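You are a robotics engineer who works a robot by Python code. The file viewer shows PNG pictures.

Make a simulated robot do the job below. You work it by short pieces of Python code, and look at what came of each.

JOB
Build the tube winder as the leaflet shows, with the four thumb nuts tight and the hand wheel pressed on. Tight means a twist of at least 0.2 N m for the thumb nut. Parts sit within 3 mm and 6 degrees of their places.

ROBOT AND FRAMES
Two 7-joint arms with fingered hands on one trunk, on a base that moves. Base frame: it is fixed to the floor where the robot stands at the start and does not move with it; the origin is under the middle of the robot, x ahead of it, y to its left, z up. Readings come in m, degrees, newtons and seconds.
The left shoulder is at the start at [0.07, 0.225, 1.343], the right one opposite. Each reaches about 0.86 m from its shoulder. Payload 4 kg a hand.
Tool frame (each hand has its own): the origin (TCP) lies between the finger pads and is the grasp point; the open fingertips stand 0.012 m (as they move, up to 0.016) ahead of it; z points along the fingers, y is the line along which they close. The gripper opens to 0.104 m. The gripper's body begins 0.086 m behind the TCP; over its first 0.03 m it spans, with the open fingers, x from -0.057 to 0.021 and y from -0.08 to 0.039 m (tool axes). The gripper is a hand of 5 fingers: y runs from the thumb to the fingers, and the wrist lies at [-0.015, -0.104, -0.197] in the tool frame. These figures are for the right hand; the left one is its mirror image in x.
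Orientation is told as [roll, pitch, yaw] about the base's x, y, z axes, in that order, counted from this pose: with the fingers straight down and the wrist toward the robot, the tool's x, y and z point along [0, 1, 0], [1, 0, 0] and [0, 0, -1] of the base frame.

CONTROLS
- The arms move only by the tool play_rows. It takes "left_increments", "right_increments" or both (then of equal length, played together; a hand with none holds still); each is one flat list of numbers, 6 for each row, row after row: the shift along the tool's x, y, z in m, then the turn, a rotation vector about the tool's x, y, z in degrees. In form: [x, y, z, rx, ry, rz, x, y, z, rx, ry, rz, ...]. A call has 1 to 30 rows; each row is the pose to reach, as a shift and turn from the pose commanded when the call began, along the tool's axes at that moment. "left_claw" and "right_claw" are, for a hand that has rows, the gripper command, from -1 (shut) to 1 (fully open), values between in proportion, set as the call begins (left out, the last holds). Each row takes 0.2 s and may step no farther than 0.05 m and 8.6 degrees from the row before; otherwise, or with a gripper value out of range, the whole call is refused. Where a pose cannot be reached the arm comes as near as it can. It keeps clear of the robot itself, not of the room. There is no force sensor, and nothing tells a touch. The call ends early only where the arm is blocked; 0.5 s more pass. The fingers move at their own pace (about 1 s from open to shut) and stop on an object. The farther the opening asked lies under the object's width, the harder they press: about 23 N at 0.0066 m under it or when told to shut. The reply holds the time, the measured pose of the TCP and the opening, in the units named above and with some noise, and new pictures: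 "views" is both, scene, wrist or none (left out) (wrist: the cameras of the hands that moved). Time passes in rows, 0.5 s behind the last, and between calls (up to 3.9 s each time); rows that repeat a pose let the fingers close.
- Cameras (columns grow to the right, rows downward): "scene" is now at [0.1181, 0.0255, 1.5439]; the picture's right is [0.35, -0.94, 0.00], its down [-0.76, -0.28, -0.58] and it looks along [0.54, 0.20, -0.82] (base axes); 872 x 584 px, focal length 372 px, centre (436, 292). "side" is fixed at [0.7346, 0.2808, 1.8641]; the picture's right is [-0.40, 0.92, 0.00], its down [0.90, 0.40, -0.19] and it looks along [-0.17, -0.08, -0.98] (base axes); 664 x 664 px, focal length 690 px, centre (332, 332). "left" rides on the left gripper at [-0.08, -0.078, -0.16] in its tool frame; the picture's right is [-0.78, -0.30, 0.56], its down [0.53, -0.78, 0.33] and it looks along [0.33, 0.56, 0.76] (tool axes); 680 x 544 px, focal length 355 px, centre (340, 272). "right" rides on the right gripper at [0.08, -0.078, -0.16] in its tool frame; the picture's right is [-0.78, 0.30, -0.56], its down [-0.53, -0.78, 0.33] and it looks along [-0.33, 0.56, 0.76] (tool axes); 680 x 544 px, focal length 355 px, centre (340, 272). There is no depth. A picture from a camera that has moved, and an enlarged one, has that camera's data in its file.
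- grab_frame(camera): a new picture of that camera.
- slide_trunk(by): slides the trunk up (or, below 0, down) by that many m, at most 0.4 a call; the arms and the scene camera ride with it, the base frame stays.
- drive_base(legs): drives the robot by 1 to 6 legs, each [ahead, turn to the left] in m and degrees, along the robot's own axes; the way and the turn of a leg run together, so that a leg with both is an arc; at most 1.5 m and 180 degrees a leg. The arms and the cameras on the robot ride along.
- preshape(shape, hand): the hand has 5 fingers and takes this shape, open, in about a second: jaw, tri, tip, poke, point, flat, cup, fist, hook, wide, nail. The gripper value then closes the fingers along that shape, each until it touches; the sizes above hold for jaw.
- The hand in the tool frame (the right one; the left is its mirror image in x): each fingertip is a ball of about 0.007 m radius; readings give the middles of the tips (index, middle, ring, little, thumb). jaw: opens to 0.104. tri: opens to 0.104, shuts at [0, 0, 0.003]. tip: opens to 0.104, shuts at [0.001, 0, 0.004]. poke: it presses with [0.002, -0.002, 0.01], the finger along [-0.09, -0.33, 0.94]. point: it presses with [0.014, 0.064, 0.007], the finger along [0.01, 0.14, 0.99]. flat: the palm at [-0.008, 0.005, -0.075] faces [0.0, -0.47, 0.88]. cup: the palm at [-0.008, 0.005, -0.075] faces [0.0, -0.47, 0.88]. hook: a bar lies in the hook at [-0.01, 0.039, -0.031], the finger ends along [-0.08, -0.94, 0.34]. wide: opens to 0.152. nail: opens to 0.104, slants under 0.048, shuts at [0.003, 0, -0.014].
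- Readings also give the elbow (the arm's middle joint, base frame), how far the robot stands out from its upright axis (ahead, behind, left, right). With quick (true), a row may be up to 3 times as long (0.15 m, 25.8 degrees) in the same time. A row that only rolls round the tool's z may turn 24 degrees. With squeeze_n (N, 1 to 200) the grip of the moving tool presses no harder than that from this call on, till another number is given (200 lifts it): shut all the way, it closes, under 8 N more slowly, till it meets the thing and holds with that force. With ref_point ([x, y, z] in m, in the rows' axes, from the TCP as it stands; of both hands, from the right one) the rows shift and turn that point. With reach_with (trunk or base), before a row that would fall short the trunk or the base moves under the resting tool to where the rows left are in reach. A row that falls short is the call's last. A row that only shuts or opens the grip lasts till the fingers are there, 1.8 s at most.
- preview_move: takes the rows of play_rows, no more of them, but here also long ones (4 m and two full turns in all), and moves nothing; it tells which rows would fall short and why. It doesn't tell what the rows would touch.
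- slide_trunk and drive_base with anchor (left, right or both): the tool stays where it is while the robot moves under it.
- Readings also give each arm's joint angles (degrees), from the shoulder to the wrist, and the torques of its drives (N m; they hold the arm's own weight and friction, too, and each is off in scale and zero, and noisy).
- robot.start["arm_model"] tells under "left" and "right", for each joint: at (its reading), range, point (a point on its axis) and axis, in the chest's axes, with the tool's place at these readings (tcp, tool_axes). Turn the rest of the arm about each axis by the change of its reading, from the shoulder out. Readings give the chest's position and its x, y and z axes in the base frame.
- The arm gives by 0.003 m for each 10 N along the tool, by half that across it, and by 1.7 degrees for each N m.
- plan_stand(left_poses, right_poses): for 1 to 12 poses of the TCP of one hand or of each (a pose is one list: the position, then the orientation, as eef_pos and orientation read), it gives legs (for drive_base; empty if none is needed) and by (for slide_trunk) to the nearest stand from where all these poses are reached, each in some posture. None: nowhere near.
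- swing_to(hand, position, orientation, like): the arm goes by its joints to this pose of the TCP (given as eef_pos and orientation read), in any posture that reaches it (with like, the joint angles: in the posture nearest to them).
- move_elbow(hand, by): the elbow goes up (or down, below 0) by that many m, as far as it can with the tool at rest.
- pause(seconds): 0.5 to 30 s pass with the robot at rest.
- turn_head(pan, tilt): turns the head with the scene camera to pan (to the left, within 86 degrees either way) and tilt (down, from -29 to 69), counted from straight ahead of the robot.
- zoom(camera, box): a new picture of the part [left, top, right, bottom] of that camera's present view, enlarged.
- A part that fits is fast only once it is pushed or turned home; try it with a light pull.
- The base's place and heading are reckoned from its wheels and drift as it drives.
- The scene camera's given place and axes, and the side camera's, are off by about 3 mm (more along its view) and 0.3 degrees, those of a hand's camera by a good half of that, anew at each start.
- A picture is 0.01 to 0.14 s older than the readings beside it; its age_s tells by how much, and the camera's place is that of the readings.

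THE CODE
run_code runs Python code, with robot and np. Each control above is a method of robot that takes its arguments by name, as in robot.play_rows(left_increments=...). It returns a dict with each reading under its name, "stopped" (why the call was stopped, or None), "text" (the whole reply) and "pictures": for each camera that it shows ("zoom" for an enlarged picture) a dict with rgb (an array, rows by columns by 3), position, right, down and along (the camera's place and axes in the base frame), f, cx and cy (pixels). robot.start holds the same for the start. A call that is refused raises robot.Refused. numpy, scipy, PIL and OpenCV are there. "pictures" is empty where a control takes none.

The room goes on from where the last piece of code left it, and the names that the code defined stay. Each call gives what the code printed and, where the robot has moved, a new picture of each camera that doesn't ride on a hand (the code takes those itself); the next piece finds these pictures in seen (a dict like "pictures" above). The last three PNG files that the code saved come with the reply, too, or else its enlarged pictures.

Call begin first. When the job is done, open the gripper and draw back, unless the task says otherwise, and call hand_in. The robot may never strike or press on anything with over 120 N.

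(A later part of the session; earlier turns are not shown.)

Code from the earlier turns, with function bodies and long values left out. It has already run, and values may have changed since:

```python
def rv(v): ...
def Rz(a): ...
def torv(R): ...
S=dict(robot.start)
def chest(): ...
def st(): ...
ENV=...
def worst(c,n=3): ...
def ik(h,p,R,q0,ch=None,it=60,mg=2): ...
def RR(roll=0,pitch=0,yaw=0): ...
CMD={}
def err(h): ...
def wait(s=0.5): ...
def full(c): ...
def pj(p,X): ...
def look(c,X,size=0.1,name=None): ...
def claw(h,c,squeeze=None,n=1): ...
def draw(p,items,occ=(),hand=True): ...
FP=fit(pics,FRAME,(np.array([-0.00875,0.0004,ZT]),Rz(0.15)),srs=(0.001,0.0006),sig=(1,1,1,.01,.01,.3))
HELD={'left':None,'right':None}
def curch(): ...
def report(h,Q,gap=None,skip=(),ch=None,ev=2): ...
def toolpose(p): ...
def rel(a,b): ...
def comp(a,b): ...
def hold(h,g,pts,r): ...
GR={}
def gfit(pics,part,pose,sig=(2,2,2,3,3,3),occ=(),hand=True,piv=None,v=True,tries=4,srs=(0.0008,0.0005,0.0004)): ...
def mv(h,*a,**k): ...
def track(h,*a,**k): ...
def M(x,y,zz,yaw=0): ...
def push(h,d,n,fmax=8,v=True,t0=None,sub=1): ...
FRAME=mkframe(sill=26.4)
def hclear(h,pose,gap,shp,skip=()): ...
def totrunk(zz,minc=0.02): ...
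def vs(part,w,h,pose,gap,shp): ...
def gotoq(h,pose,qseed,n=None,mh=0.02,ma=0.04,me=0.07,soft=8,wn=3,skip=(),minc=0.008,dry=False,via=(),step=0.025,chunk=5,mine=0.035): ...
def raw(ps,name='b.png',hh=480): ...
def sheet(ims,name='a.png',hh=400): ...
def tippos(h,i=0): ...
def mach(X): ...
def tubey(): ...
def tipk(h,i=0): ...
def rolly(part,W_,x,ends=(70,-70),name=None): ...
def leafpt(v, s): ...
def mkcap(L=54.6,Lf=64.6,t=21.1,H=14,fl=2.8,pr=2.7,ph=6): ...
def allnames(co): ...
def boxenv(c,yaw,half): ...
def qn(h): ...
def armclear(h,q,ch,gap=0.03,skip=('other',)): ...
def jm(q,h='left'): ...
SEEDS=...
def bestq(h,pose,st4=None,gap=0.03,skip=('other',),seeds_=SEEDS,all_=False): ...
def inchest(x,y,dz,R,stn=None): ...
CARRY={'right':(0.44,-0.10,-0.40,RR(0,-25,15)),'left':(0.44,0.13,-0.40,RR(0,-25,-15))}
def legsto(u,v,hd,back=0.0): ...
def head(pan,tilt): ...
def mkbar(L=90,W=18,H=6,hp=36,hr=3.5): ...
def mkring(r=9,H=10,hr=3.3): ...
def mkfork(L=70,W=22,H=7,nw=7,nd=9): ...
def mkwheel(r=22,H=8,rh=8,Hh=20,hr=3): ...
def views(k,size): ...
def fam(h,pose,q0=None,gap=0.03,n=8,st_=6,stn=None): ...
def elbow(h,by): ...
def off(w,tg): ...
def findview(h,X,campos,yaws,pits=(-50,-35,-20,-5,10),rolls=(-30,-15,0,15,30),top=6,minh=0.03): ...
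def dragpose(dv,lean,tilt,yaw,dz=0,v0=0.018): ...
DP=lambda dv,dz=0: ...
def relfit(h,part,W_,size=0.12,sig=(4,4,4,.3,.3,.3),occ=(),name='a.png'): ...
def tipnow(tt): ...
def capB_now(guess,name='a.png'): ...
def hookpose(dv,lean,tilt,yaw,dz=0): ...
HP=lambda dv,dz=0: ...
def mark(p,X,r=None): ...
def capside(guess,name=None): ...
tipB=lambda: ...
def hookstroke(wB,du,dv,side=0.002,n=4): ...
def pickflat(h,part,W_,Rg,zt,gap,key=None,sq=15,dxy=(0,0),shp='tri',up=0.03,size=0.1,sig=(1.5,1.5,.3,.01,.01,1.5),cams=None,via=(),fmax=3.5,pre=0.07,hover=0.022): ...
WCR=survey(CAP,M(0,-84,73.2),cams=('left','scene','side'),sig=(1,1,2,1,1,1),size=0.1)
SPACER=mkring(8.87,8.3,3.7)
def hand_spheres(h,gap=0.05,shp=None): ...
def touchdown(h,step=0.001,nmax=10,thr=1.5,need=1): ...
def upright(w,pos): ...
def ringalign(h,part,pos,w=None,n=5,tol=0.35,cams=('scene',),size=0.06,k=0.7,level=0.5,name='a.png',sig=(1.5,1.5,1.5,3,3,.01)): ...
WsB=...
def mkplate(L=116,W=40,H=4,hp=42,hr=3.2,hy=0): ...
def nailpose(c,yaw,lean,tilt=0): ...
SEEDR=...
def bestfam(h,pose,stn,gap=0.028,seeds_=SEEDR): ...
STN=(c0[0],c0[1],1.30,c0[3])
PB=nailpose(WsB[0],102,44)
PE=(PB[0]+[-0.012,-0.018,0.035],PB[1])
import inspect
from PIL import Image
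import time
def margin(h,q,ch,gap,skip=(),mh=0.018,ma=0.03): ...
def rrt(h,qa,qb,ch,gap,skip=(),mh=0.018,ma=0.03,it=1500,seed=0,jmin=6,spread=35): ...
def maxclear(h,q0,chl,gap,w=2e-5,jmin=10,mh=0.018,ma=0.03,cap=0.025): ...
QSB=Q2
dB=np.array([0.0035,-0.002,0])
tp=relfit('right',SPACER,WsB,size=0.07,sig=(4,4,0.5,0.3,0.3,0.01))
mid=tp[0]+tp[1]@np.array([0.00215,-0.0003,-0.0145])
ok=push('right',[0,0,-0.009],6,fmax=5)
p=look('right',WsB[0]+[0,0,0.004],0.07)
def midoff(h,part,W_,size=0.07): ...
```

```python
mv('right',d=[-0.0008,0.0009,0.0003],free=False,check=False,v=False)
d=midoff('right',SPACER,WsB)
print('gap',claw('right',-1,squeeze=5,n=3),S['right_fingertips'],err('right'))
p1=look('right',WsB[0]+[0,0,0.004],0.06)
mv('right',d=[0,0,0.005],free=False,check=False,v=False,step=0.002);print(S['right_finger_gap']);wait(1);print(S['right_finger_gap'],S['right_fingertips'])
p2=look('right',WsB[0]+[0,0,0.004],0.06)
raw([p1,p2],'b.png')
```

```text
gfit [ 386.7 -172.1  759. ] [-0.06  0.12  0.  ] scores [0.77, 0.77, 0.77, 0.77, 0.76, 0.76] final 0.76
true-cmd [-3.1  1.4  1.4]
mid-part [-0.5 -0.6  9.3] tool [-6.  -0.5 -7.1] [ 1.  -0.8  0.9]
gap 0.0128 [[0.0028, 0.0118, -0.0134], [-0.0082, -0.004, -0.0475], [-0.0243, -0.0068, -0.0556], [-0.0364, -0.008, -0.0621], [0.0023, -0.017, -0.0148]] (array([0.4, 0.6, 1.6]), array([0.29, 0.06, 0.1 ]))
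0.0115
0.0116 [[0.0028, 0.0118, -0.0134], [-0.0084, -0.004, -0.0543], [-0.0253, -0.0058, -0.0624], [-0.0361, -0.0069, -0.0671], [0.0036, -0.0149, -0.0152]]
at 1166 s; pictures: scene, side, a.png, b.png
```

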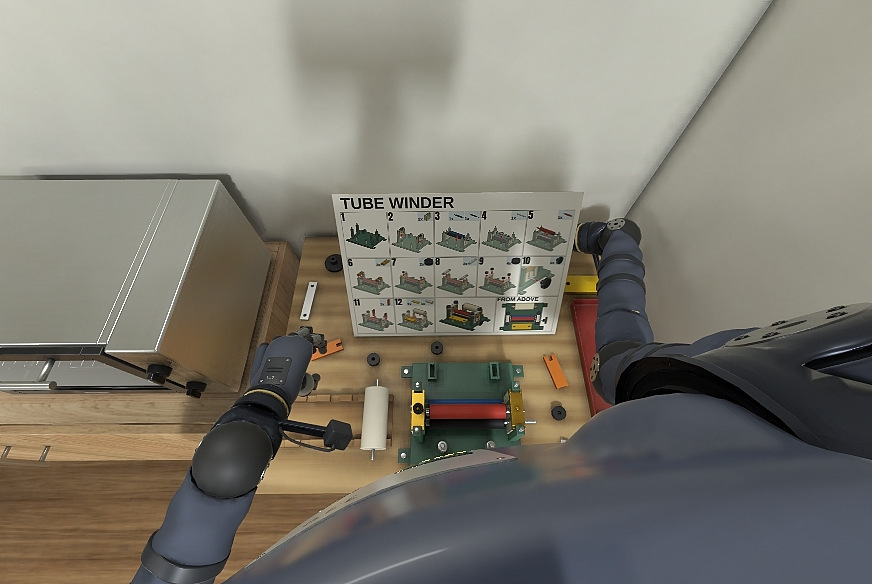

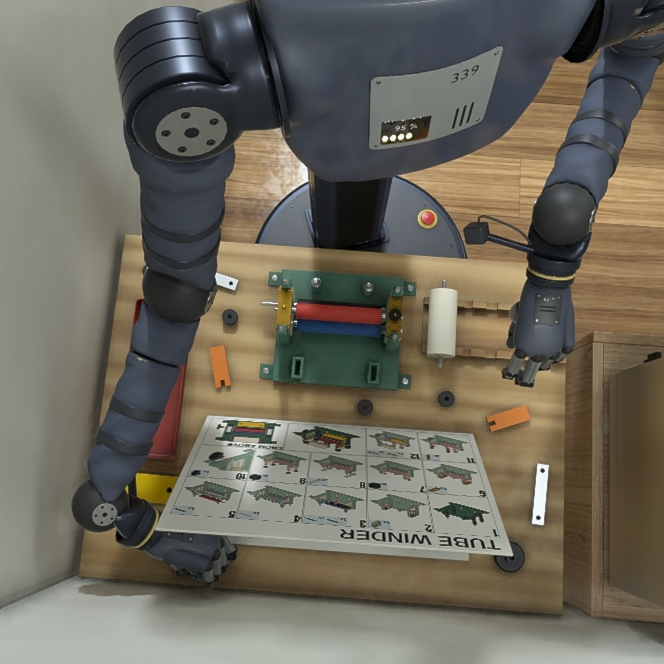

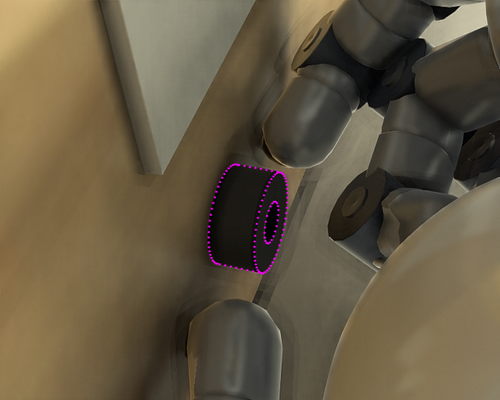

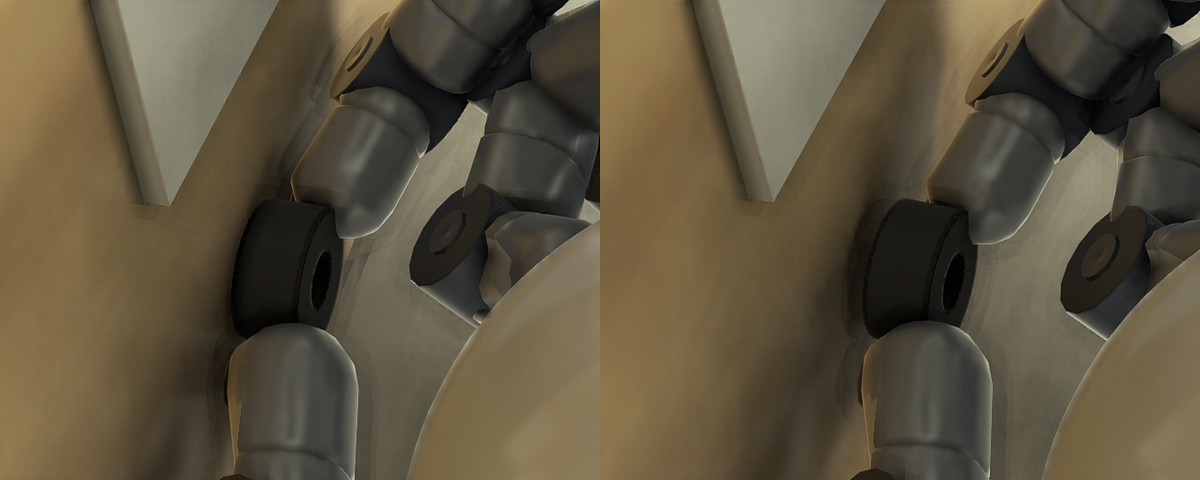

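```python
tp=toolpose(full('right'));GR['right']=rel(tp,(WsB[0]+[0.003,-0.002,0.004],np.eye(3)))
def inh(h,part,size=0.05,sig=(2,2,2,4,4,.01),name='a.png'):
    tp=toolpose(full(h));w=comp(tp,GR[h]);p=look(h,w[0]+w[1]@part.X.mean(0),size);w=gfit([p],part,w,sig=sig,occ=[],tries=5);g=rel(tp,w)
    print('inh',(g[0]*1000).round(1),'axis',g[1][:,2].round(3),'moved',((g[0]-GR[h][0])*1000).round(1),torv(g[1]@GR[h][1].T).round(1),'gap',S[h+'_finger_gap']);GR[h]=g
    im=draw(p,[(part,w)]);inh.im=im
    if name:sheet([im],name)
    return w
w=inh('right',SPACER);i1=inh.im
mv('right',d=[-0.012,-0.022,0.002],free=False,check=False,v=True,step=0.004)
w=inh('right',SPACER);i2=inh.im;wait(2);w=inh('right',SPACER);sheet([i1,i2,inh.im],'a.png');print(w)
```

```text
gfit [ 386.7 -172.9  762.2] [2.15 1.   0.02] scores [0.71, 0.7, 0.7, 0.7, 0.69] final 0.7
inh [ 9.1 -2.3 -6.9] axis [-0.7   -0.037 -0.713] moved [ 0.6 -0.3  0.5] [-1.7  0.5  1.6] gap 0.0116
right [ 0.3851 -0.1917  0.7654] [-44.  -0. 102.] err [-1.1 -0.5 -1.2] [0.17 0.14 0.1 ] gap 0.0116 q [  10   15   35   63   63  -75 -150] [(0.009, 'table', 'hand26'), (0.018, 'rwall', 'hand0')]
gfit [ 374.8 -196.2  762.6] [ 2.39  1.19 -0.07] scores [0.69, 0.69, 0.68, 0.67, 0.66] final 0.68
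inh [ 9.  -2.3 -6.7] axis [-0.701 -0.044 -0.712] moved [-0.1  0.1  0.1] [-0.3  0.1  0.3] gap 0.0116
gfit [ 375.1 -195.9  762.8] [ 2.44  1.2  -0.06] scores [0.69, 0.69, 0.69, 0.69, 0.68] final 0.69
inh [ 9.1 -2.3 -6.8] axis [-0.701 -0.045 -0.712] moved [ 0. -0. -0.] [-0. -0.  0.] gap 0.0116
(array([ 0.3751, -0.1959,  0.7628]), array([[ 0.9998,  0.002 ,  0.0209],
       [-0.0011,  0.9991, -0.0427],
       [-0.0209,  0.0426,  0.9989]]))
at 1170 s; pictures: scene, side, a.png
```

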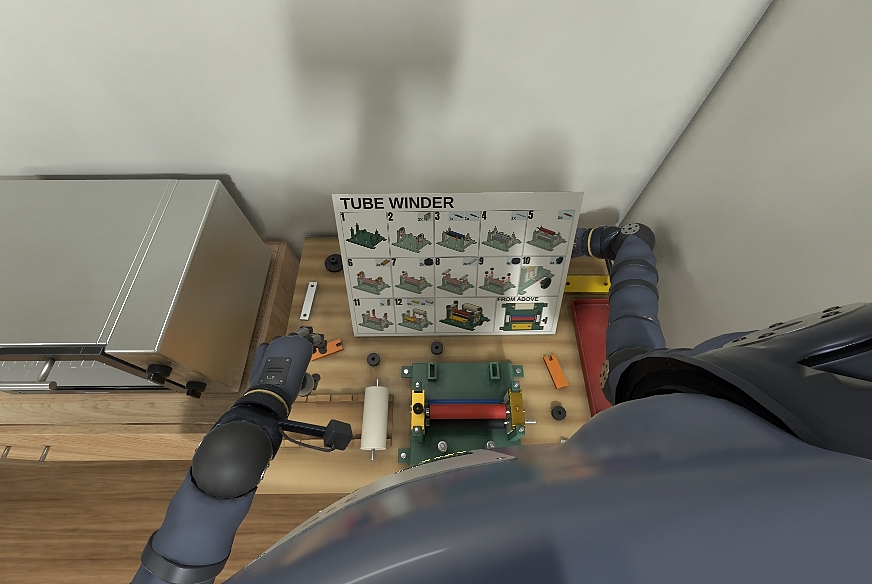

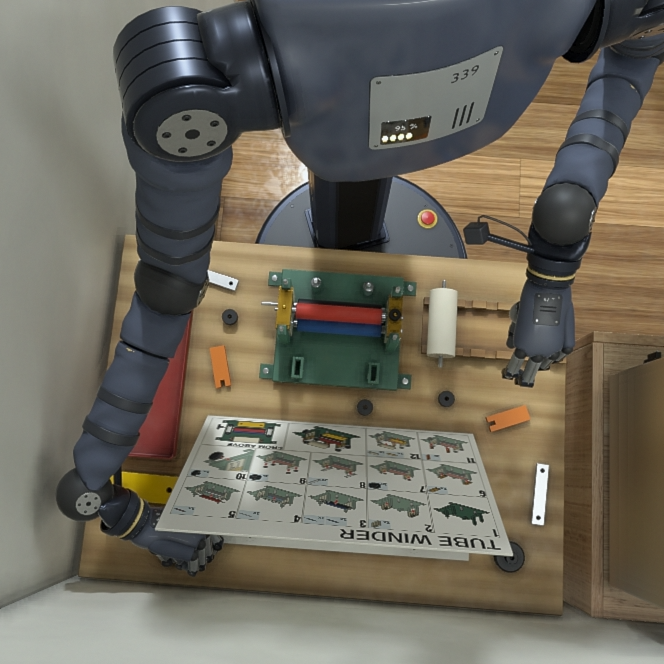

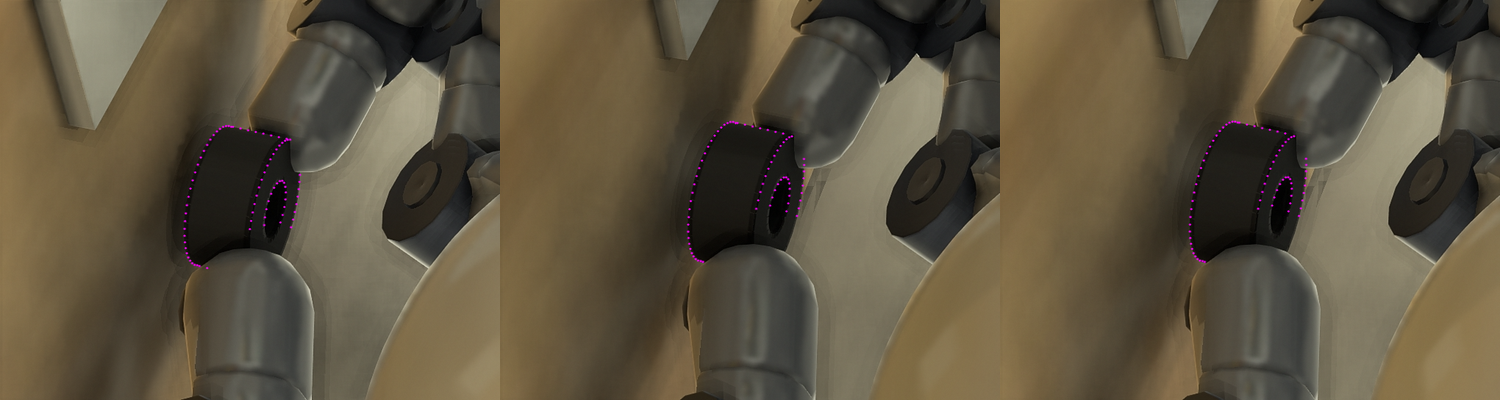

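```python
hold('right',GR['right'],[[0,0,4]],9) if False else None
print(HELD)
PINR=WCR[0]+WCR[1]@[0,0,0.014];print(PINR,mach(PINR))
g=GR['right'];Rup=lambda yaw:Rz(yaw-102)@PB[1]
for zz in (1.41,1.35):
  for yaw in (30,45,60,75,90,105,120):
    R=Rup(yaw);pose=(PINR-R@g[0],R)
    b=bestfam('right',pose,(STN[0],STN[1],zz,STN[3]),0.012)
    print(zz,yaw,vs(FRAME,FP,'right',pose,0.012,'nail')[:3],vs(FRAME,FP,'right',pose,0.026,'nail')[:1],b)
```

```text
{'left': None, 'right': None}
[-0.0089 -0.0836  0.8445] [ -0.6 -84.1  86.5]
1.41 30 [(17, -1.9), (18, -1.7), (20, 0.6)] [(20, -0.8)] (38, [-37, 18, -43, 103, -74, -71, 49], (0.023, 'rwall', 'up6'))
1.41 45 [(18, 1.2), (20, 4.1), (15, 6.7)] [(20, 5.0)] (36, [-47, 14, -31, 105, -85, -47, 45], (0.021, 'torso', 'fore3'))
1.41 60 [(18, 9.1), (15, 9.1), (20, 9.4)] [(20, 11.8)] (35, [-54, 10, -18, 106, 81, 23, -134], (0.023, 'torso', 'fore3'))
1.41 75 [(15, 15.1), (20, 15.1), (33, 16.3)] [(33, 16.3)] (37, [-56, 10, -11, 107, 39, 6, -99], (0.027, 'rwall', 'up6'))
1.41 90 [(34, 16.8), (33, 17.0), (31, 19.2)] [(34, 16.8)] (30, [-56, 11, -5, 107, -75, 15, 9], (0.02, 'rwall', 'up6'))
1.41 105 [(27, 16.0), (26, 17.1), (34, 17.8)] [(34, 17.8)] (31, [-53, 11, 2, 106, 91, -33, -164], (0.023, 'rwall', 'up6'))
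1.41 120 [(22, 9.5), (27, 9.8), (24, 11.6)] [(27, 12.7)] (36, [-49, 10, 8, 105, 83, -51, -165], (0.029, 'torso', 'up3'))
1.35 30 [(17, -1.9), (18, -1.7), (20, 0.6)] [(20, -0.8)] (5, [-33, 26, -53, 116, -68, -84, 44], (-0.01, 'rwall', 'up6'))
1.35 45 [(18, 1.2), (20, 4.1), (15, 6.7)] [(20, 5.0)] (8, [-50, 20, -35, 118, -79, -54, 36], (-0.007, 'rwall', 'up6'))
1.35 60 [(18, 9.1), (15, 9.1), (20, 9.4)] [(20, 11.8)] (12, [-60, 13, -20, 119, 96, 26, -151], (0.006, 'torso', 'fore4'))
1.35 75 [(15, 15.1), (20, 15.1), (33, 16.3)] [(33, 16.3)] (25, [-63, 8, -8, 120, -26, -2, -36], (0.022, 'torso', 'fore4'))
1.35 90 [(34, 16.8), (33, 17.0), (31, 19.2)] [(34, 16.8)] (24, [-63, 7, 0, 120, 81, -19, -148], (0.021, 'torso', 'up3'))
1.35 105 [(27, 16.0), (26, 17.1), (34, 17.8)] [(34, 17.8)] (26, [-60, 10, 5, 120, 81, -35, -152], (0.02, 'rwall', 'up6'))
1.35 120 [(22, 9.5), (27, 9.8), (24, 11.6)] [(27, 12.7)] (36, [-55, 8, 12, 118, 79, -56, -156], (0.025, 'torso', 'up3'))
at 1170 s; pictures: none, as the robot has not moved
```

```python
for stn in ((-0.345,0.088,1.42,17.7),(-0.345,0.088,1.36,17.7),(-0.40,0.10,1.36,17.7),(-0.40,0.10,1.36,5)):
  for yaw in (60,75,90,105,120):
    R=Rup(yaw);pose=(PINR-R@g[0],R)
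    b=bestfam('right',pose,stn,0.012)
    print(stn,yaw,b)
```

```text
(-0.345, 0.088, 1.42, 17.7) 60 (65, [-42, 19, -12, 104, -65, -16, 23], (0.052, 'torso', 'up3'))
(-0.345, 0.088, 1.42, 17.7) 75 (65, [-44, 18, -4, 103, 65, -5, -114], (0.052, 'torso', 'up3'))
(-0.345, 0.088, 1.42, 17.7) 90 (61, [-42, 16, 4, 101, 89, -26, -147], (0.046, 'torso', 'up3'))
(-0.345, 0.088, 1.42, 17.7) 105 (65, [-39, 19, 7, 98, 90, -42, -154], (0.054, 'torso', 'up3'))
(-0.345, 0.088, 1.42, 17.7) 120 (62, [-34, 21, 9, 94, 89, -57, -160], (0.05, 'rwall', 'up6'))
(-0.345, 0.088, 1.36, 17.7) 60 (63, [-49, 17, -7, 118, -38, -18, -6], (0.048, 'torso', 'up3'))
(-0.345, 0.088, 1.36, 17.7) 75 (63, [-50, 17, 1, 117, 40, -13, -89], (0.048, 'torso', 'up3'))
(-0.345, 0.088, 1.36, 17.7) 90 (58, [-48, 19, 6, 114, 76, -26, -129], (0.043, 'rwall', 'up6'))
(-0.345, 0.088, 1.36, 17.7) 105 (65, [-44, 18, 13, 111, 83, -46, -143], (0.051, 'rwall', 'up6'))
(-0.345, 0.088, 1.36, 17.7) 120 (65, [-38, 17, 17, 107, 83, -65, -151], (0.051, 'torso', 'up3'))
(-0.4, 0.1, 1.36, 17.7) 60 (65, [-41, 18, -3, 115, -14, -20, -28], (0.05, 'torso', 'up3'))
(-0.4, 0.1, 1.36, 17.7) 75 (65, [-42, 20, 3, 113, 42, -18, -87], (0.057, 'torso', 'up3'))
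(-0.4, 0.1, 1.36, 17.7) 90 (65, [-40, 21, 9, 110, 74, -32, -124], (0.055, 'rwall', 'up6'))
(-0.4, 0.1, 1.36, 17.7) 105 (65, [-36, 20, 14, 106, 83, -50, -139], (0.06, 'torso', 'up3'))
(-0.4, 0.1, 1.36, 17.7) 120 (65, [-28, 17, 20, 101, 81, -72, -149], (0.052, 'torso', 'up3'))
(-0.4, 0.1, 1.36, 5) 60 (65, [-28, 21, -15, 112, -6, -25, -38], (0.057, 'torso', 'up3'))
(-0.4, 0.1, 1.36, 5) 75 (65, [-29, 19, -6, 110, 42, -28, -92], (0.054, 'torso', 'up3'))
(-0.4, 0.1, 1.36, 5) 90 (65, [-26, 21, -1, 107, 65, -40, -119], (0.058, 'torso', 'up3'))
(-0.4, 0.1, 1.36, 5) 105 (65, [-22, 21, 2, 102, 74, -56, -134], (0.06, 'torso', 'up3'))
(-0.4, 0.1, 1.36, 5) 120 (65, [-15, 19, 5, 97, 76, -74, -145], (0.056, 'torso', 'up3'))
at 1170 s; pictures: none, as the robot has not moved
```

```python
mv('right',*PE,step=0.008,free=False)
print(qn('right').round(),QSB[-1].round())
track('right',QSB[::-1],chunk=3,v=False);st()
w=inh('right',SPACER)
```

```text
right [ 0.3836 -0.186   0.7941] [-44.  -0. 102.] err [-0.8 -0.4  0.5] [ 0.15  0.24 -0.1 ] gap 0.0116 q [   8   14   35   71   62  -77 -144] [(0.024, 'back', 'hand45'), (0.024, 'rwall', 'hand0')]
[   8.   14.   35.   71.   62.  -77. -144.] [  12.   10.   43.   71.   54.  -82. -147.]
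HALT before wp 9 ik 0.0 [(0.029, 'leaf', 'hand2'), (0.034, 'rwall', 'hand19')] elbow-wall 0.034
Traceback (most recent call last):
  File "code236", line 3, in <module>
    track('right',QSB[::-1],chunk=3,v=False);st()
    ~~~~~^^^^^^^^^^^^^^^^^^^^^^^^^^^^^^^^^^^
Halt: check
at 1180 s; pictures: scene, side
```

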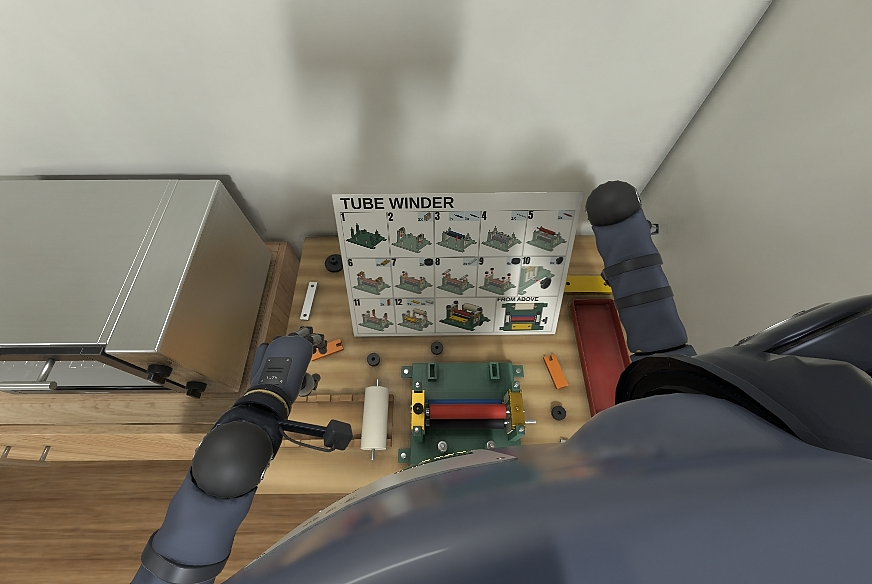

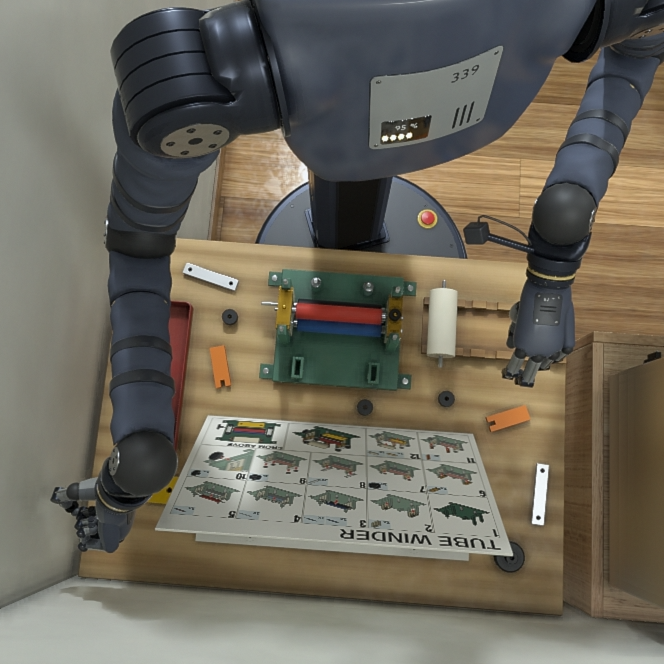

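```python
st();fam('right',CMD['right'],n=4,gap=0.012)
w=inh('right',SPACER)
```

```text
t 1179.8 chest [-0.2435  0.0346  1.3013] head 19.86 stopped None
left [0.0518 0.2465 0.9079] [  0.  -14.9  -0. ] gap 0.0303 tri q [-20.0, 27.6, -31.5, 136.4, -9.9, -56.5, 26.6] elb [-0.386  0.377  1.016]
right [ 0.3081 -0.3455  0.9169] [-56.6  51.6  38.6] gap 0.0116 nail q [-3.5, 21.2, 13.7, 108.4, -13.9, -87.1, -71.1] elb [-0.057 -0.268  0.992]
-3 [0, 11, 21, 108, -21, -84, -81] elb [-0.061 -0.215  0.979] (0.036, 'torso', 'up3')
-2 [-2, 15, 18, 108, -19, -85, -78] elb [-0.061 -0.234  0.983] (0.045, 'torso', 'up3')
-1 [-3, 18, 16, 108, -16, -86, -74] elb [-0.06  -0.252  0.988] (0.05, 'leaf', 'fore6')
0 [-4, 21, 14, 108, -14, -87, -71] elb [-0.059 -0.27   0.995] (0.048, 'rwall', 'up6')
1 [-4, 25, 11, 108, -12, -88, -67] elb [-0.056 -0.287  1.002] (0.031, 'rwall', 'up6')
2 [-5, 28, 9, 108, -10, -88, -64] elb [-0.053 -0.303  1.011] (0.015, 'rwall', 'up6')
3 [-6, 31, 6, 108, -7, -89, -60] elb [-0.049 -0.319  1.02 ] (-0.001, 'rwall', 'up6')
gfit [ 298.5 -338.9  916.2] [-47.02 -17.53 -50.4 ] scores [0.71, 0.7, 0.7, 0.7, 0.69] final 0.7
inh [ 9.4 -2.3 -6.7] axis [-0.692 -0.055 -0.719] moved [ 0.3 -0.   0.1] [ 0.2 -0.6  1.1] gap 0.0116
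at 1180 s; pictures: a.png
```

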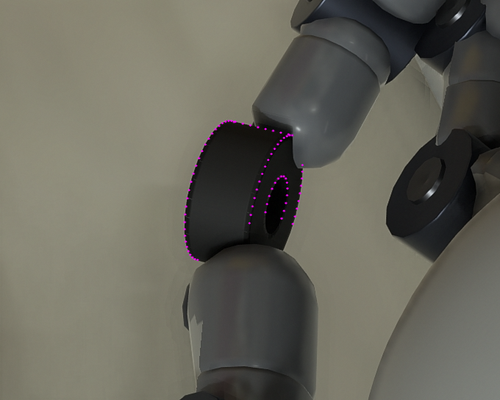

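```python
elbow('right',-0.011)
track('right',QSB[::-1][8:],chunk=3);st()
w=inh('right',SPACER)
```

```text
elbow None [ -2.  16.  18. 108. -18. -85. -77.] (0.047, 'torso', 'up3') (array([ 1. , -0.4,  0.2]), array([-0.11,  0.04,  0.04]))
2 [ 0.321 -0.346  0.94 ] elb [-0.092 -0.247  0.984] dev 0.001 err 1.2 0.3 [(0.033, 'rwall', 'hand19')]
3 [ 0.332 -0.341  0.946] elb [-0.118 -0.256  0.987] dev 0.002 err 0.9 0.1 [(0.036, 'rwall', 'hand17')]
4 [ 0.335 -0.335  0.936] elb [-0.125 -0.258  0.989] dev 0.001 err 0.3 0.2 [(0.038, 'rwall', 'hand17')]
5 [ 0.336 -0.327  0.92 ] elb [-0.125 -0.261  0.987] dev 0.003 err 0.9 0.3 [(0.042, 'leaf', 'hand8')]
6 [ 0.337 -0.314  0.904] elb [-0.121 -0.255  0.986] dev 0.004 err 0.9 0.2 [(0.041, 'leaf', 'hand11')]
7 [ 0.341 -0.3    0.899] elb [-0.107 -0.256  0.985] dev 0.002 err 0.9 0.1 [(0.042, 'leaf', 'hand11')]
t 1186.8 chest [-0.2435  0.0346  1.3015] head 19.86 stopped None
left [0.0518 0.2464 0.9079] [  0.  -14.9  -0. ] gap 0.0303 tri q [-20.0, 27.6, -31.5, 136.4, -9.9, -56.5, 26.6] elb [-0.384  0.375  1.017]
right [ 0.3406 -0.2998  0.8977] [-35.2  -1.6  37.4] gap 0.0115 nail q [-10.3, 14.9, 31.7, 110.4, 23.4, -57.9, -53.8] elb [-0.107 -0.256  0.985]
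gfit [ 331.8 -290.5  897.4] [  3.83   9.54 -65.36] scores [0.74, 0.74, 0.73, 0.73, 0.73] final 0.74
inh [ 9.8 -2.4 -6.8] axis [-0.69  -0.075 -0.72 ] moved [ 0.4 -0.1 -0.1] [-1.  -0.2  0.7] gap 0.0115
at 1187 s; pictures: scene, side, a.png
```

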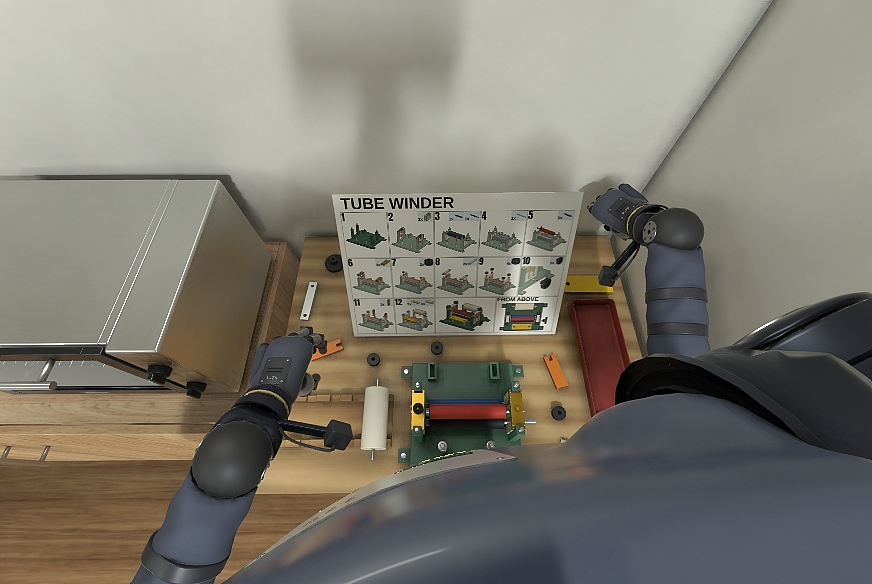

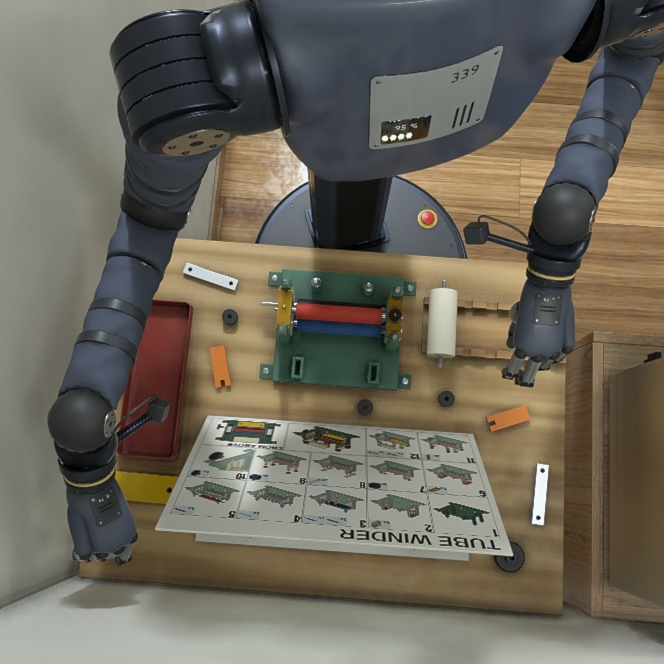

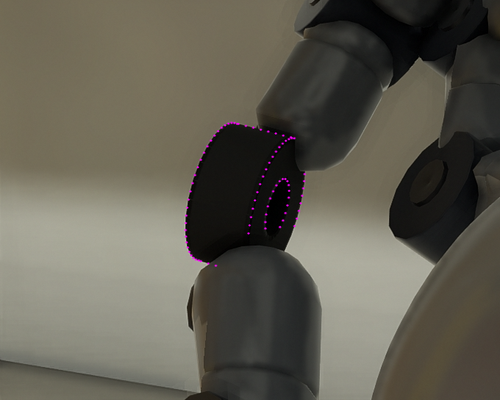

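```python
g=GR['right']
def levelR(g,yaw):
    "tool axes that put the held ring upright, the pinch line heading yaw"
    R=Rup(yaw);a=R@g[1][:,2];c=np.cross(a,[0,0,1]);return rv(np.degrees(c))@R
for c in ((0.345,-0.24),(0.345,-0.26),(0.345,-0.28),(0.335,-0.26),(0.33,-0.24)):
  for yaw in (40,55,70):
    R=levelR(g,yaw);pose=(np.array([*c,0.759])-R@g[0],R)
    print(c,yaw,worst(hclear('right',pose,0.012,'nail',('table','other')),2),bestfam('right',pose,curch(),0.012))
  for yaw in (20,40,60):
    pose=nailpose([*c,0.759],yaw,0);print('   vert',yaw,worst(hclear('right',pose,0.028,'nail',('table','other')),2),bestfam('right',pose,curch(),0.028))
```

```text
(0.345, -0.24) 40 [(-0.0198, 'leaf', 1), (0.0192, 'yplate', 17)] (17, [-3, -1, 30, 87, 8, -33, -71], (0.002, 'leaf', 'fore6'))
(0.345, -0.24) 55 [(0.0057, 'leaf', 3), (0.0229, 'yplate', 17)] (43, [-8, 9, 24, 86, 33, -34, -89], (0.028, 'leaf', 'fore6'))
(0.345, -0.24) 70 [(0.0233, 'tray', 3), (0.0282, 'yplate', 17)] (63, [-8, 15, 24, 83, 55, -40, -112], (0.048, 'torso', 'up3'))
   vert 20 [(-0.014, 'leaf', 3), (0.0108, 'yplate', 17)] (62, [-1, 19, 23, 79, 37, -53, -32], (0.047, 'rwall', 'fore6'))
   vert 40 [(0.0154, 'back', 13), (0.0161, 'yplate', 17)] (34, [17, 5, 54, 72, 25, -76, -78], (0.019, 'rwall', 'fore6'))
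   vert 60 [(-0.0011, 'rwall', 0), (0.0102, 'back', 13)] (16, [19, 13, 48, 61, 31, -84, -93], (0.001, 'rwall', 'fore6'))
(0.345, -0.26) 40 [(-0.0093, 'leaf', 3), (0.0192, 'yplate', 17)] (28, [-4, 3, 29, 87, 11, -33, -69], (0.013, 'leaf', 'fore6'))
(0.345, -0.26) 55 [(0.018, 'leaf', 3), (0.0229, 'yplate', 17)] (60, [-10, 15, 21, 85, 36, -32, -85], (0.045, 'leaf', 'fore6'))
(0.345, -0.26) 70 [(0.0233, 'tray', 3), (0.0282, 'yplate', 17)] (49, [-5, 11, 32, 81, 55, -47, -120], (0.034, 'rwall', 'fore6'))
   vert 20 [(-0.0038, 'leaf', 3), (0.0108, 'yplate', 17)] (42, [6, 8, 42, 78, 29, -62, -50], (0.027, 'rwall', 'fore6'))
   vert 40 [(-0.0026, 'rwall', 0), (0.0156, 'back', 13)] (14, [17, 7, 55, 69, 26, -77, -80], (-0.001, 'rwall', 'fore6'))
   vert 60 [(-0.0211, 'rwall', 0), (0.0104, 'back', 13)] (-4, [20, 15, 49, 59, 32, -84, -95], (-0.019, 'rwall', 'fore6'))
(0.345, -0.28) 40 [(-0.008, 'leaf', 3), (0.0192, 'yplate', 17)] (43, [-7, 8, 26, 86, 13, -32, -65], (0.028, 'leaf', 'fore6'))
(0.345, -0.28) 55 [(0.0229, 'yplate', 17), (0.0233, 'tray', 3)] (65, [-10, 17, 22, 84, 41, -32, -88], (0.051, 'rwall', 'fore6'))
(0.345, -0.28) 70 [(0.0126, 'rwall', 0), (0.0233, 'tray', 3)] (29, [5, 2, 51, 79, 47, -60, -135], (0.014, 'rwall', 'fore6'))
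   vert 20 [(0.0055, 'rwall', 0), (0.0108, 'yplate', 17)] (22, [17, 2, 61, 76, 19, -69, -66], (0.007, 'rwall', 'fore6'))
   vert 40 [(-0.0226, 'rwall', 0), (0.0157, 'back', 13)] (-6, [17, 10, 56, 67, 28, -77, -81], (-0.021, 'rwall', 'fore6'))
   vert 60 [(-0.0411, 'rwall', 0), (0.0105, 'back', 13)] (-24, [20, 18, 50, 56, 33, -84, -96], (-0.039, 'rwall', 'fore6'))
(0.335, -0.26) 40 [(-0.0007, 'leaf', 3), (0.0127, 'yplate', 17)] (35, [-8, 6, 25, 88, 9, -32, -62], (0.02, 'leaf', 'fore6'))
(0.335, -0.26) 55 [(0.0154, 'yplate', 17), (0.0234, 'tray', 3)] (62, [-12, 15, 20, 87, 36, -31, -83], (0.047, 'torso', 'up3'))
(0.335, -0.26) 70 [(0.0199, 'yplate', 17), (0.0233, 'tray', 3)] (49, [-7, 11, 33, 83, 55, -47, -120], (0.034, 'rwall', 'fore6'))
   vert 20 [(0.0014, 'leaf', 3), (0.0063, 'yplate', 20)] (42, [5, 7, 42, 80, 29, -63, -50], (0.027, 'rwall', 'fore6'))
   vert 40 [(-0.0026, 'rwall', 0), (0.0099, 'yplate', 17)] (14, [16, 6, 55, 72, 27, -78, -80], (-0.001, 'rwall', 'fore6'))
   vert 60 [(-0.0211, 'rwall', 0), (0.0176, 'yplate', 17)] (-4, [18, 14, 49, 62, 32, -85, -94], (-0.019, 'rwall', 'fore6'))
(0.33, -0.24) 40 [(-0.0158, 'leaf', 2), (0.0107, 'yplate', 17)] (30, [-9, 7, 19, 90, 2, -32, -52], (0.015, 'leaf', 'fore6'))
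(0.33, -0.24) 55 [(0.0105, 'leaf', 2), (0.0125, 'yplate', 17)] (52, [-12, 12, 20, 89, 31, -32, -82], (0.037, 'leaf', 'fore6'))
(0.33, -0.24) 70 [(0.0163, 'yplate', 17), (0.0233, 'tray', 3)] (61, [-11, 15, 24, 85, 56, -40, -112], (0.046, 'torso', 'up3'))
   vert 20 [(-0.001, 'leaf', 3), (0.0032, 'yplate', 20)] (62, [-4, 18, 24, 82, 37, -53, -32], (0.047, 'rwall', 'fore6'))
   vert 40 [(0.007, 'yplate', 20), (0.0174, 'rwall', 0)] (34, [15, 3, 54, 75, 26, -77, -78], (0.019, 'rwall', 'fore6'))
   vert 60 [(-0.0011, 'rwall', 0), (0.0139, 'yplate', 17)] (16, [17, 11, 49, 65, 32, -85, -92], (0.001, 'rwall', 'fore6'))
at 1187 s; pictures: none, as the robot has not moved
```

```python
tp=toolpose(full('right'));w=comp(tp,GR['right']);uv=pj(full('right'),(w[0]+w[1]@[0,0,0.004])[None])[0];print(uv)
BOXS=[int(uv[0])-57,int(uv[1])-45,int(uv[0])+57,int(uv[1])+46]
def zbox(c,b):return robot.zoom(camera=c,box=b)['pictures']['zoom']['rgb']
z1=zbox('right',BOXS);f1=np.array(S['right_fingertips']);wait(3);z2=zbox('right',BOXS);f2=np.array(S['right_fingertips'])
print(f1[[0,4]],f2[[0,4]])
df=np.clip(128+3*(z2.astype(int)-z1),0,255).astype(np.uint8)
Image.fromarray(np.hstack([z1,z2,df])).resize((1800,480)).save('b.png')
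w=inh('right',SPACER,name=None)
```

```text
[335.018 332.796]
[[ 0.0028  0.0118 -0.0134]
 [ 0.0036 -0.0149 -0.0152]] [[ 0.0028  0.0118 -0.0134]
 [ 0.0036 -0.0149 -0.0152]]
gfit [ 331.9 -290.5  897.5] [  3.87   9.38 -65.27] scores [0.74, 0.74, 0.74, 0.74, 0.74] final 0.73
inh [ 9.7 -2.3 -6.7] axis [-0.689 -0.076 -0.721] moved [-0.1  0.1  0.1] [-0.  -0.1  0. ] gap 0.0115
at 1190 s; pictures: scene, side, b.png
```

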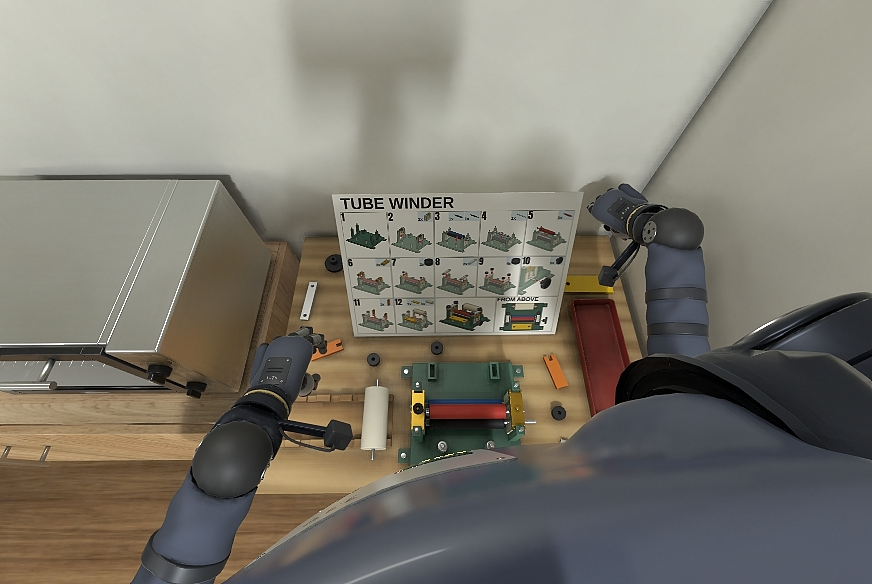

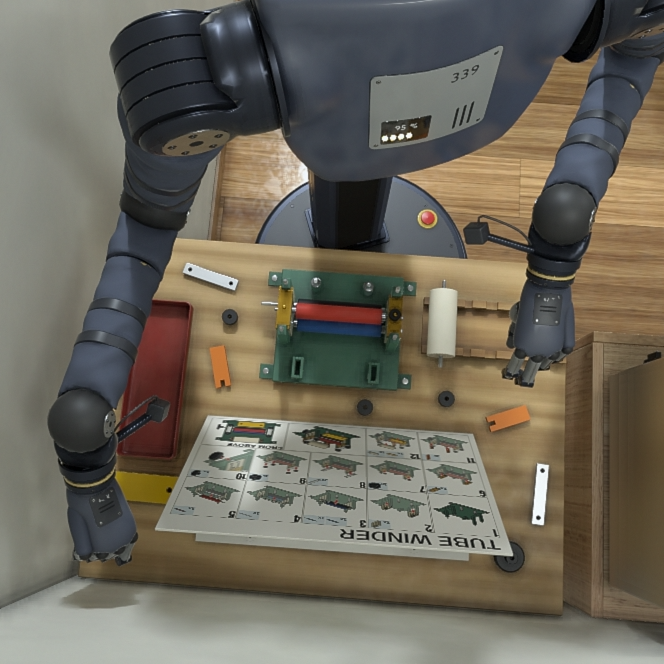

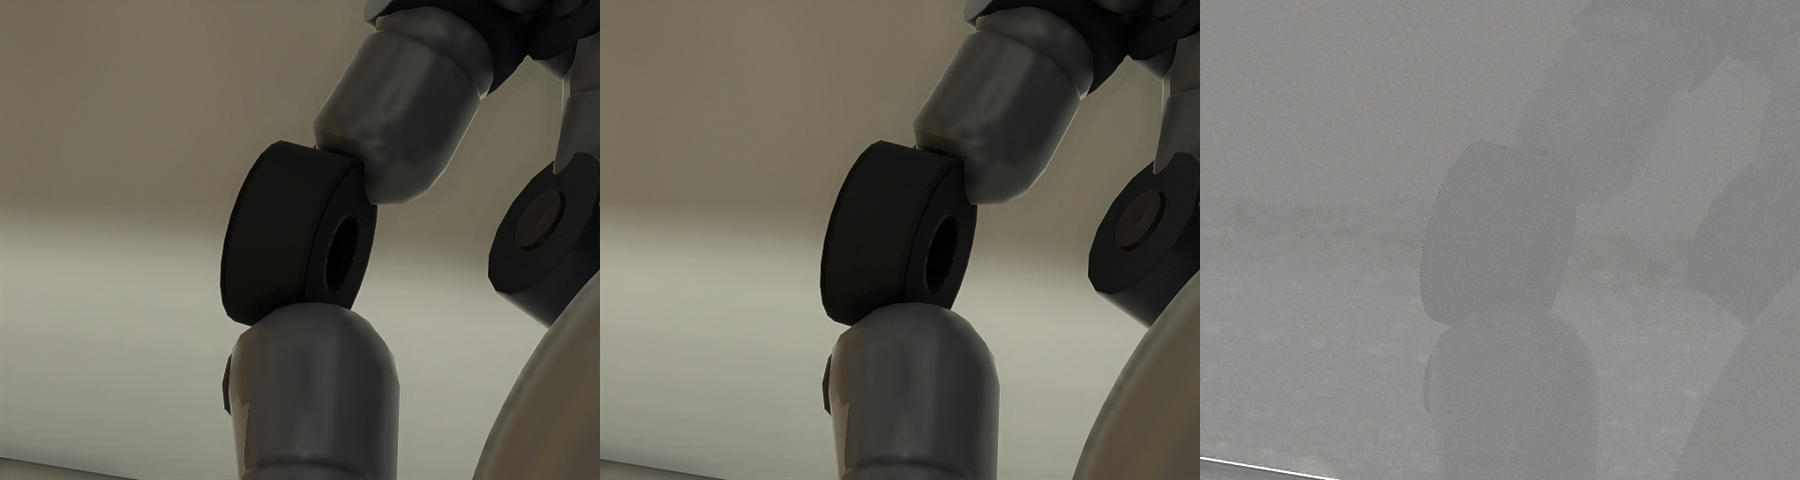

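```python
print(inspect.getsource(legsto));print(CARRY)
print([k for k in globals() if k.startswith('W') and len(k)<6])
def VP(c,yaw,dz=0.0):
    return np.array(c)+[0,0,dz],RR(0,0,yaw)
def yawscan(h,c,stn,yaws,gap=0.03,q0=None,shp='tri'):
    out=[]
    for y in yaws:
        b=bestfam(h,VP(c,y),stn,gap,seeds_=SEEDR if h=='right' else SEEDS);out.append(b[0] if b else -99)
    return out
t=time.time()
STUD={k:M(*xy,110)[0] for k,xy in dict(RF=(-36,-84),RB=(36,-84),LF=(-36,84),LB=(36,84)).items()};print(STUD)
ys=list(range(-60,151,30));print(ys)
for stn in ((-0.345,0.088,1.42,17.7),(-0.36,0.12,1.42,5),(-0.40,0.10,1.40,5),(-0.33,0.16,1.42,-10),(-0.36,0.16,1.42,20)):
    print(stn)
    for k in ('RF','RB'):print('  ',k,yawscan('right',STUD[k],stn,ys))
    print('   nutR2',yawscan('right',[-0.072,-0.3145,0.77],stn,ys))
    print('   barR ',yawscan('right',[-0.073,-0.214,0.755],stn,ys))
print(time.time()-t)
```

```text
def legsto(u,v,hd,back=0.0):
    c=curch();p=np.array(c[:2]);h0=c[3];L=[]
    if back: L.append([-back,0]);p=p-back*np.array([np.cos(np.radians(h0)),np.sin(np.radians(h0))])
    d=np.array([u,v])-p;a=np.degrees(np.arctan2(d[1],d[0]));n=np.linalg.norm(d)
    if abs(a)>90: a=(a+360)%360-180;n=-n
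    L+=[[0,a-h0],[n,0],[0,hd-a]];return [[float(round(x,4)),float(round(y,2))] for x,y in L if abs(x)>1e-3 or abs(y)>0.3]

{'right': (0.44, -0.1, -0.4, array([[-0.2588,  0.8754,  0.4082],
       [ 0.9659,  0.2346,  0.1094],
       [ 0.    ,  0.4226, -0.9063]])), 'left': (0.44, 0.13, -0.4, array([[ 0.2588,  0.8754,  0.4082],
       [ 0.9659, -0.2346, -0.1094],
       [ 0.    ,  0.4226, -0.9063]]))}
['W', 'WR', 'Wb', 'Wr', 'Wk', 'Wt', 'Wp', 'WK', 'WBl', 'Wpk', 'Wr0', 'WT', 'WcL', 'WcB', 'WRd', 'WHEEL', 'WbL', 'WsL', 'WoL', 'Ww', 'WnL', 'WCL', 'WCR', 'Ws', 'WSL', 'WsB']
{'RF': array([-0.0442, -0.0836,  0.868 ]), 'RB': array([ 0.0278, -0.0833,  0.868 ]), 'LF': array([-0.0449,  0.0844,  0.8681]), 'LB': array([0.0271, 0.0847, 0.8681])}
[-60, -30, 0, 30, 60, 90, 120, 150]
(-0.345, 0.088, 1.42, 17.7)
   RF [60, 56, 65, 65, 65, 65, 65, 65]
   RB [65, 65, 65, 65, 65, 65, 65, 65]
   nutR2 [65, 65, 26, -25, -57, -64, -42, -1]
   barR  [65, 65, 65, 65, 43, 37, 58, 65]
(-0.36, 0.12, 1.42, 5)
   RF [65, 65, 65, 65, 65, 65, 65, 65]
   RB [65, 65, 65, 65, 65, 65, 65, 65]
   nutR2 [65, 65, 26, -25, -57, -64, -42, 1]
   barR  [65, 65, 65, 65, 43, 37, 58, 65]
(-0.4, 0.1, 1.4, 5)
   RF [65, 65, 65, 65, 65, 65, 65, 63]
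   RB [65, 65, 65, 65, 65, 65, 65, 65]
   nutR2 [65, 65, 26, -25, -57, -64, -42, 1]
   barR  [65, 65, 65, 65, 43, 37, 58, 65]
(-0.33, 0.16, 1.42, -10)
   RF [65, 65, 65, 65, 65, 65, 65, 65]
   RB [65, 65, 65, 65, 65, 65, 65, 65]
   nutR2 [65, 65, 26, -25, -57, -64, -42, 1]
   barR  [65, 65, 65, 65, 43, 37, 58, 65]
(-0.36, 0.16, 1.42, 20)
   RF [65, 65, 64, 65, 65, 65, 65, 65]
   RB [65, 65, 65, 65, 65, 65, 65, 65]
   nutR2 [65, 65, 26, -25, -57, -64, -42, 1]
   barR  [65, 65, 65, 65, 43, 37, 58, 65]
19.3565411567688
at 1190 s; pictures: none, as the robot has not moved
```

```python
totrunk(1.41)
pC=inchest(*CARRY['right']);qC,e=ik('right',*pC,np.array([-20,11,-12,124,0,-40,8.]));print(pC[0],qC.round(),e)
P1=rrt('right',qn('right'),qC,chest(),0.012,mh=0.025,ma=0.03);print([p.round().astype(int).tolist() for p in P1] if P1 else None)
Q1=gotoq('right',pC,qC,via=P1[1:-1],dry=True);report('right',Q1)
```

```text
trunk by 0.109 (0.033, 'leaf', 'hand11')
t 1193.1 chest [-0.244   0.0343  1.4075] head 19.86 stopped None
left [0.0518 0.2469 1.0161] [  0.  -14.9  -0. ] gap 0.0303 tri q [-20.0, 27.6, -31.5, 136.5, -9.9, -56.6, 26.5] elb [-0.382  0.373  1.125]
right [ 0.3415 -0.2995  1.007 ] [-35.3  -1.4  37.4] gap 0.0115 nail q [-10.1, 14.6, 32.0, 110.5, 23.4, -58.2, -54.5] elb [-0.105 -0.255  1.095]
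trunk stopped: None
[0.2038 0.0897 1.0075] [-19.   7. -17. 123.  -5. -41.   6.] 1.3990098565413203e-05
ends 0.018953757012503486 0.01151668132365104
[[-10, 15, 32, 110, 23, -58, -54], [-7, 18, -5, 123, -6, -45, -15], [-19, 7, -17, 123, -5, -41, 6]]
planq right n 13 cost 205 ik 0.0 [(0.045, 'back', 'hand43'), (0.045, 'leaf', 'hand26')] qend [-19   7 -17 123  -4 -41   5] want [-19   7 -17 123  -5 -41   6]
0 [ 0.34  -0.3    1.006] [-35.  -1.  38.] plan elb [-0.11 -0.25  1.09] | mn [-10  15  32 110  23 -58 -54] [-0.11 -0.25  1.09] [(0.044, 'back', 'hand43'), (0.053, 'leaf', 'hand11')] -0.46
2 [ 0.312 -0.292  1.015] [-28.  12.  31.] plan elb [-0.07 -0.25  1.09] | mn [ -4  16  28 113  12 -81 -44] [-0.07 -0.25  1.09] [(0.052, 'leaf', 'hand22'), (0.058, 'back', 'hand43')] -0.46
4 [ 0.293 -0.304  1.045] [-37.  20.  18.] plan elb [-0.05 -0.24  1.09] | mn [  0  17  21 117  -6 -93 -37] [-0.05 -0.24  1.09] [(0.063, 'rwall', 'hand45'), (0.067, 'leaf', 'hand11')] -0.44
6 [ 0.299 -0.302  1.091] [-53.  13.   8.] plan elb [-0.06 -0.24  1.09] | mn [ -1  16  12 121 -26 -90 -29] [-0.06 -0.24  1.09] [(0.073, 'back', 'hand13'), (0.077, 'rwall', 'hand45')] -0.43
8 [ 0.326 -0.25   1.134] [-61.  -4.  16.] plan elb [-0.08 -0.24  1.09] | mn [ -5  16   4 126 -37 -76 -19] [-0.08 -0.24  1.09] [(0.065, 'back', 'hand24'), (0.077, 'rwall', 'up6')] -0.41
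10 [ 0.338 -0.137  1.131] [-56. -18.  36.] plan elb [-0.1  -0.25  1.09] | mn [ -9  15  -4 129 -33 -57 -11] [-0.1  -0.24  1.09] [(0.066, 'back', 'hand24'), (0.074, 'rwall', 'up6')] -0.39
12 [0.277 0.002 1.054] [-27. -26.  43.] plan elb [-0.14 -0.24  1.09] | mn [-16  13 -12 127 -15 -44  -2] [-0.14 -0.24  1.09] [(0.045, 'leaf', 'hand26'), (0.048, 'gus', 'hand26')] -0.37
13 [0.204 0.09  1.008] [  0. -25.  35.] plan elb [-0.17 -0.22  1.09] | mn [-19   7 -17 123  -4 -41   5] [-0.17 -0.21  1.09] [(0.066, 'leaf', 'hand43'), (0.07, 'gus', 'hand43')] -0.33
at 1193 s; pictures: scene, side
```

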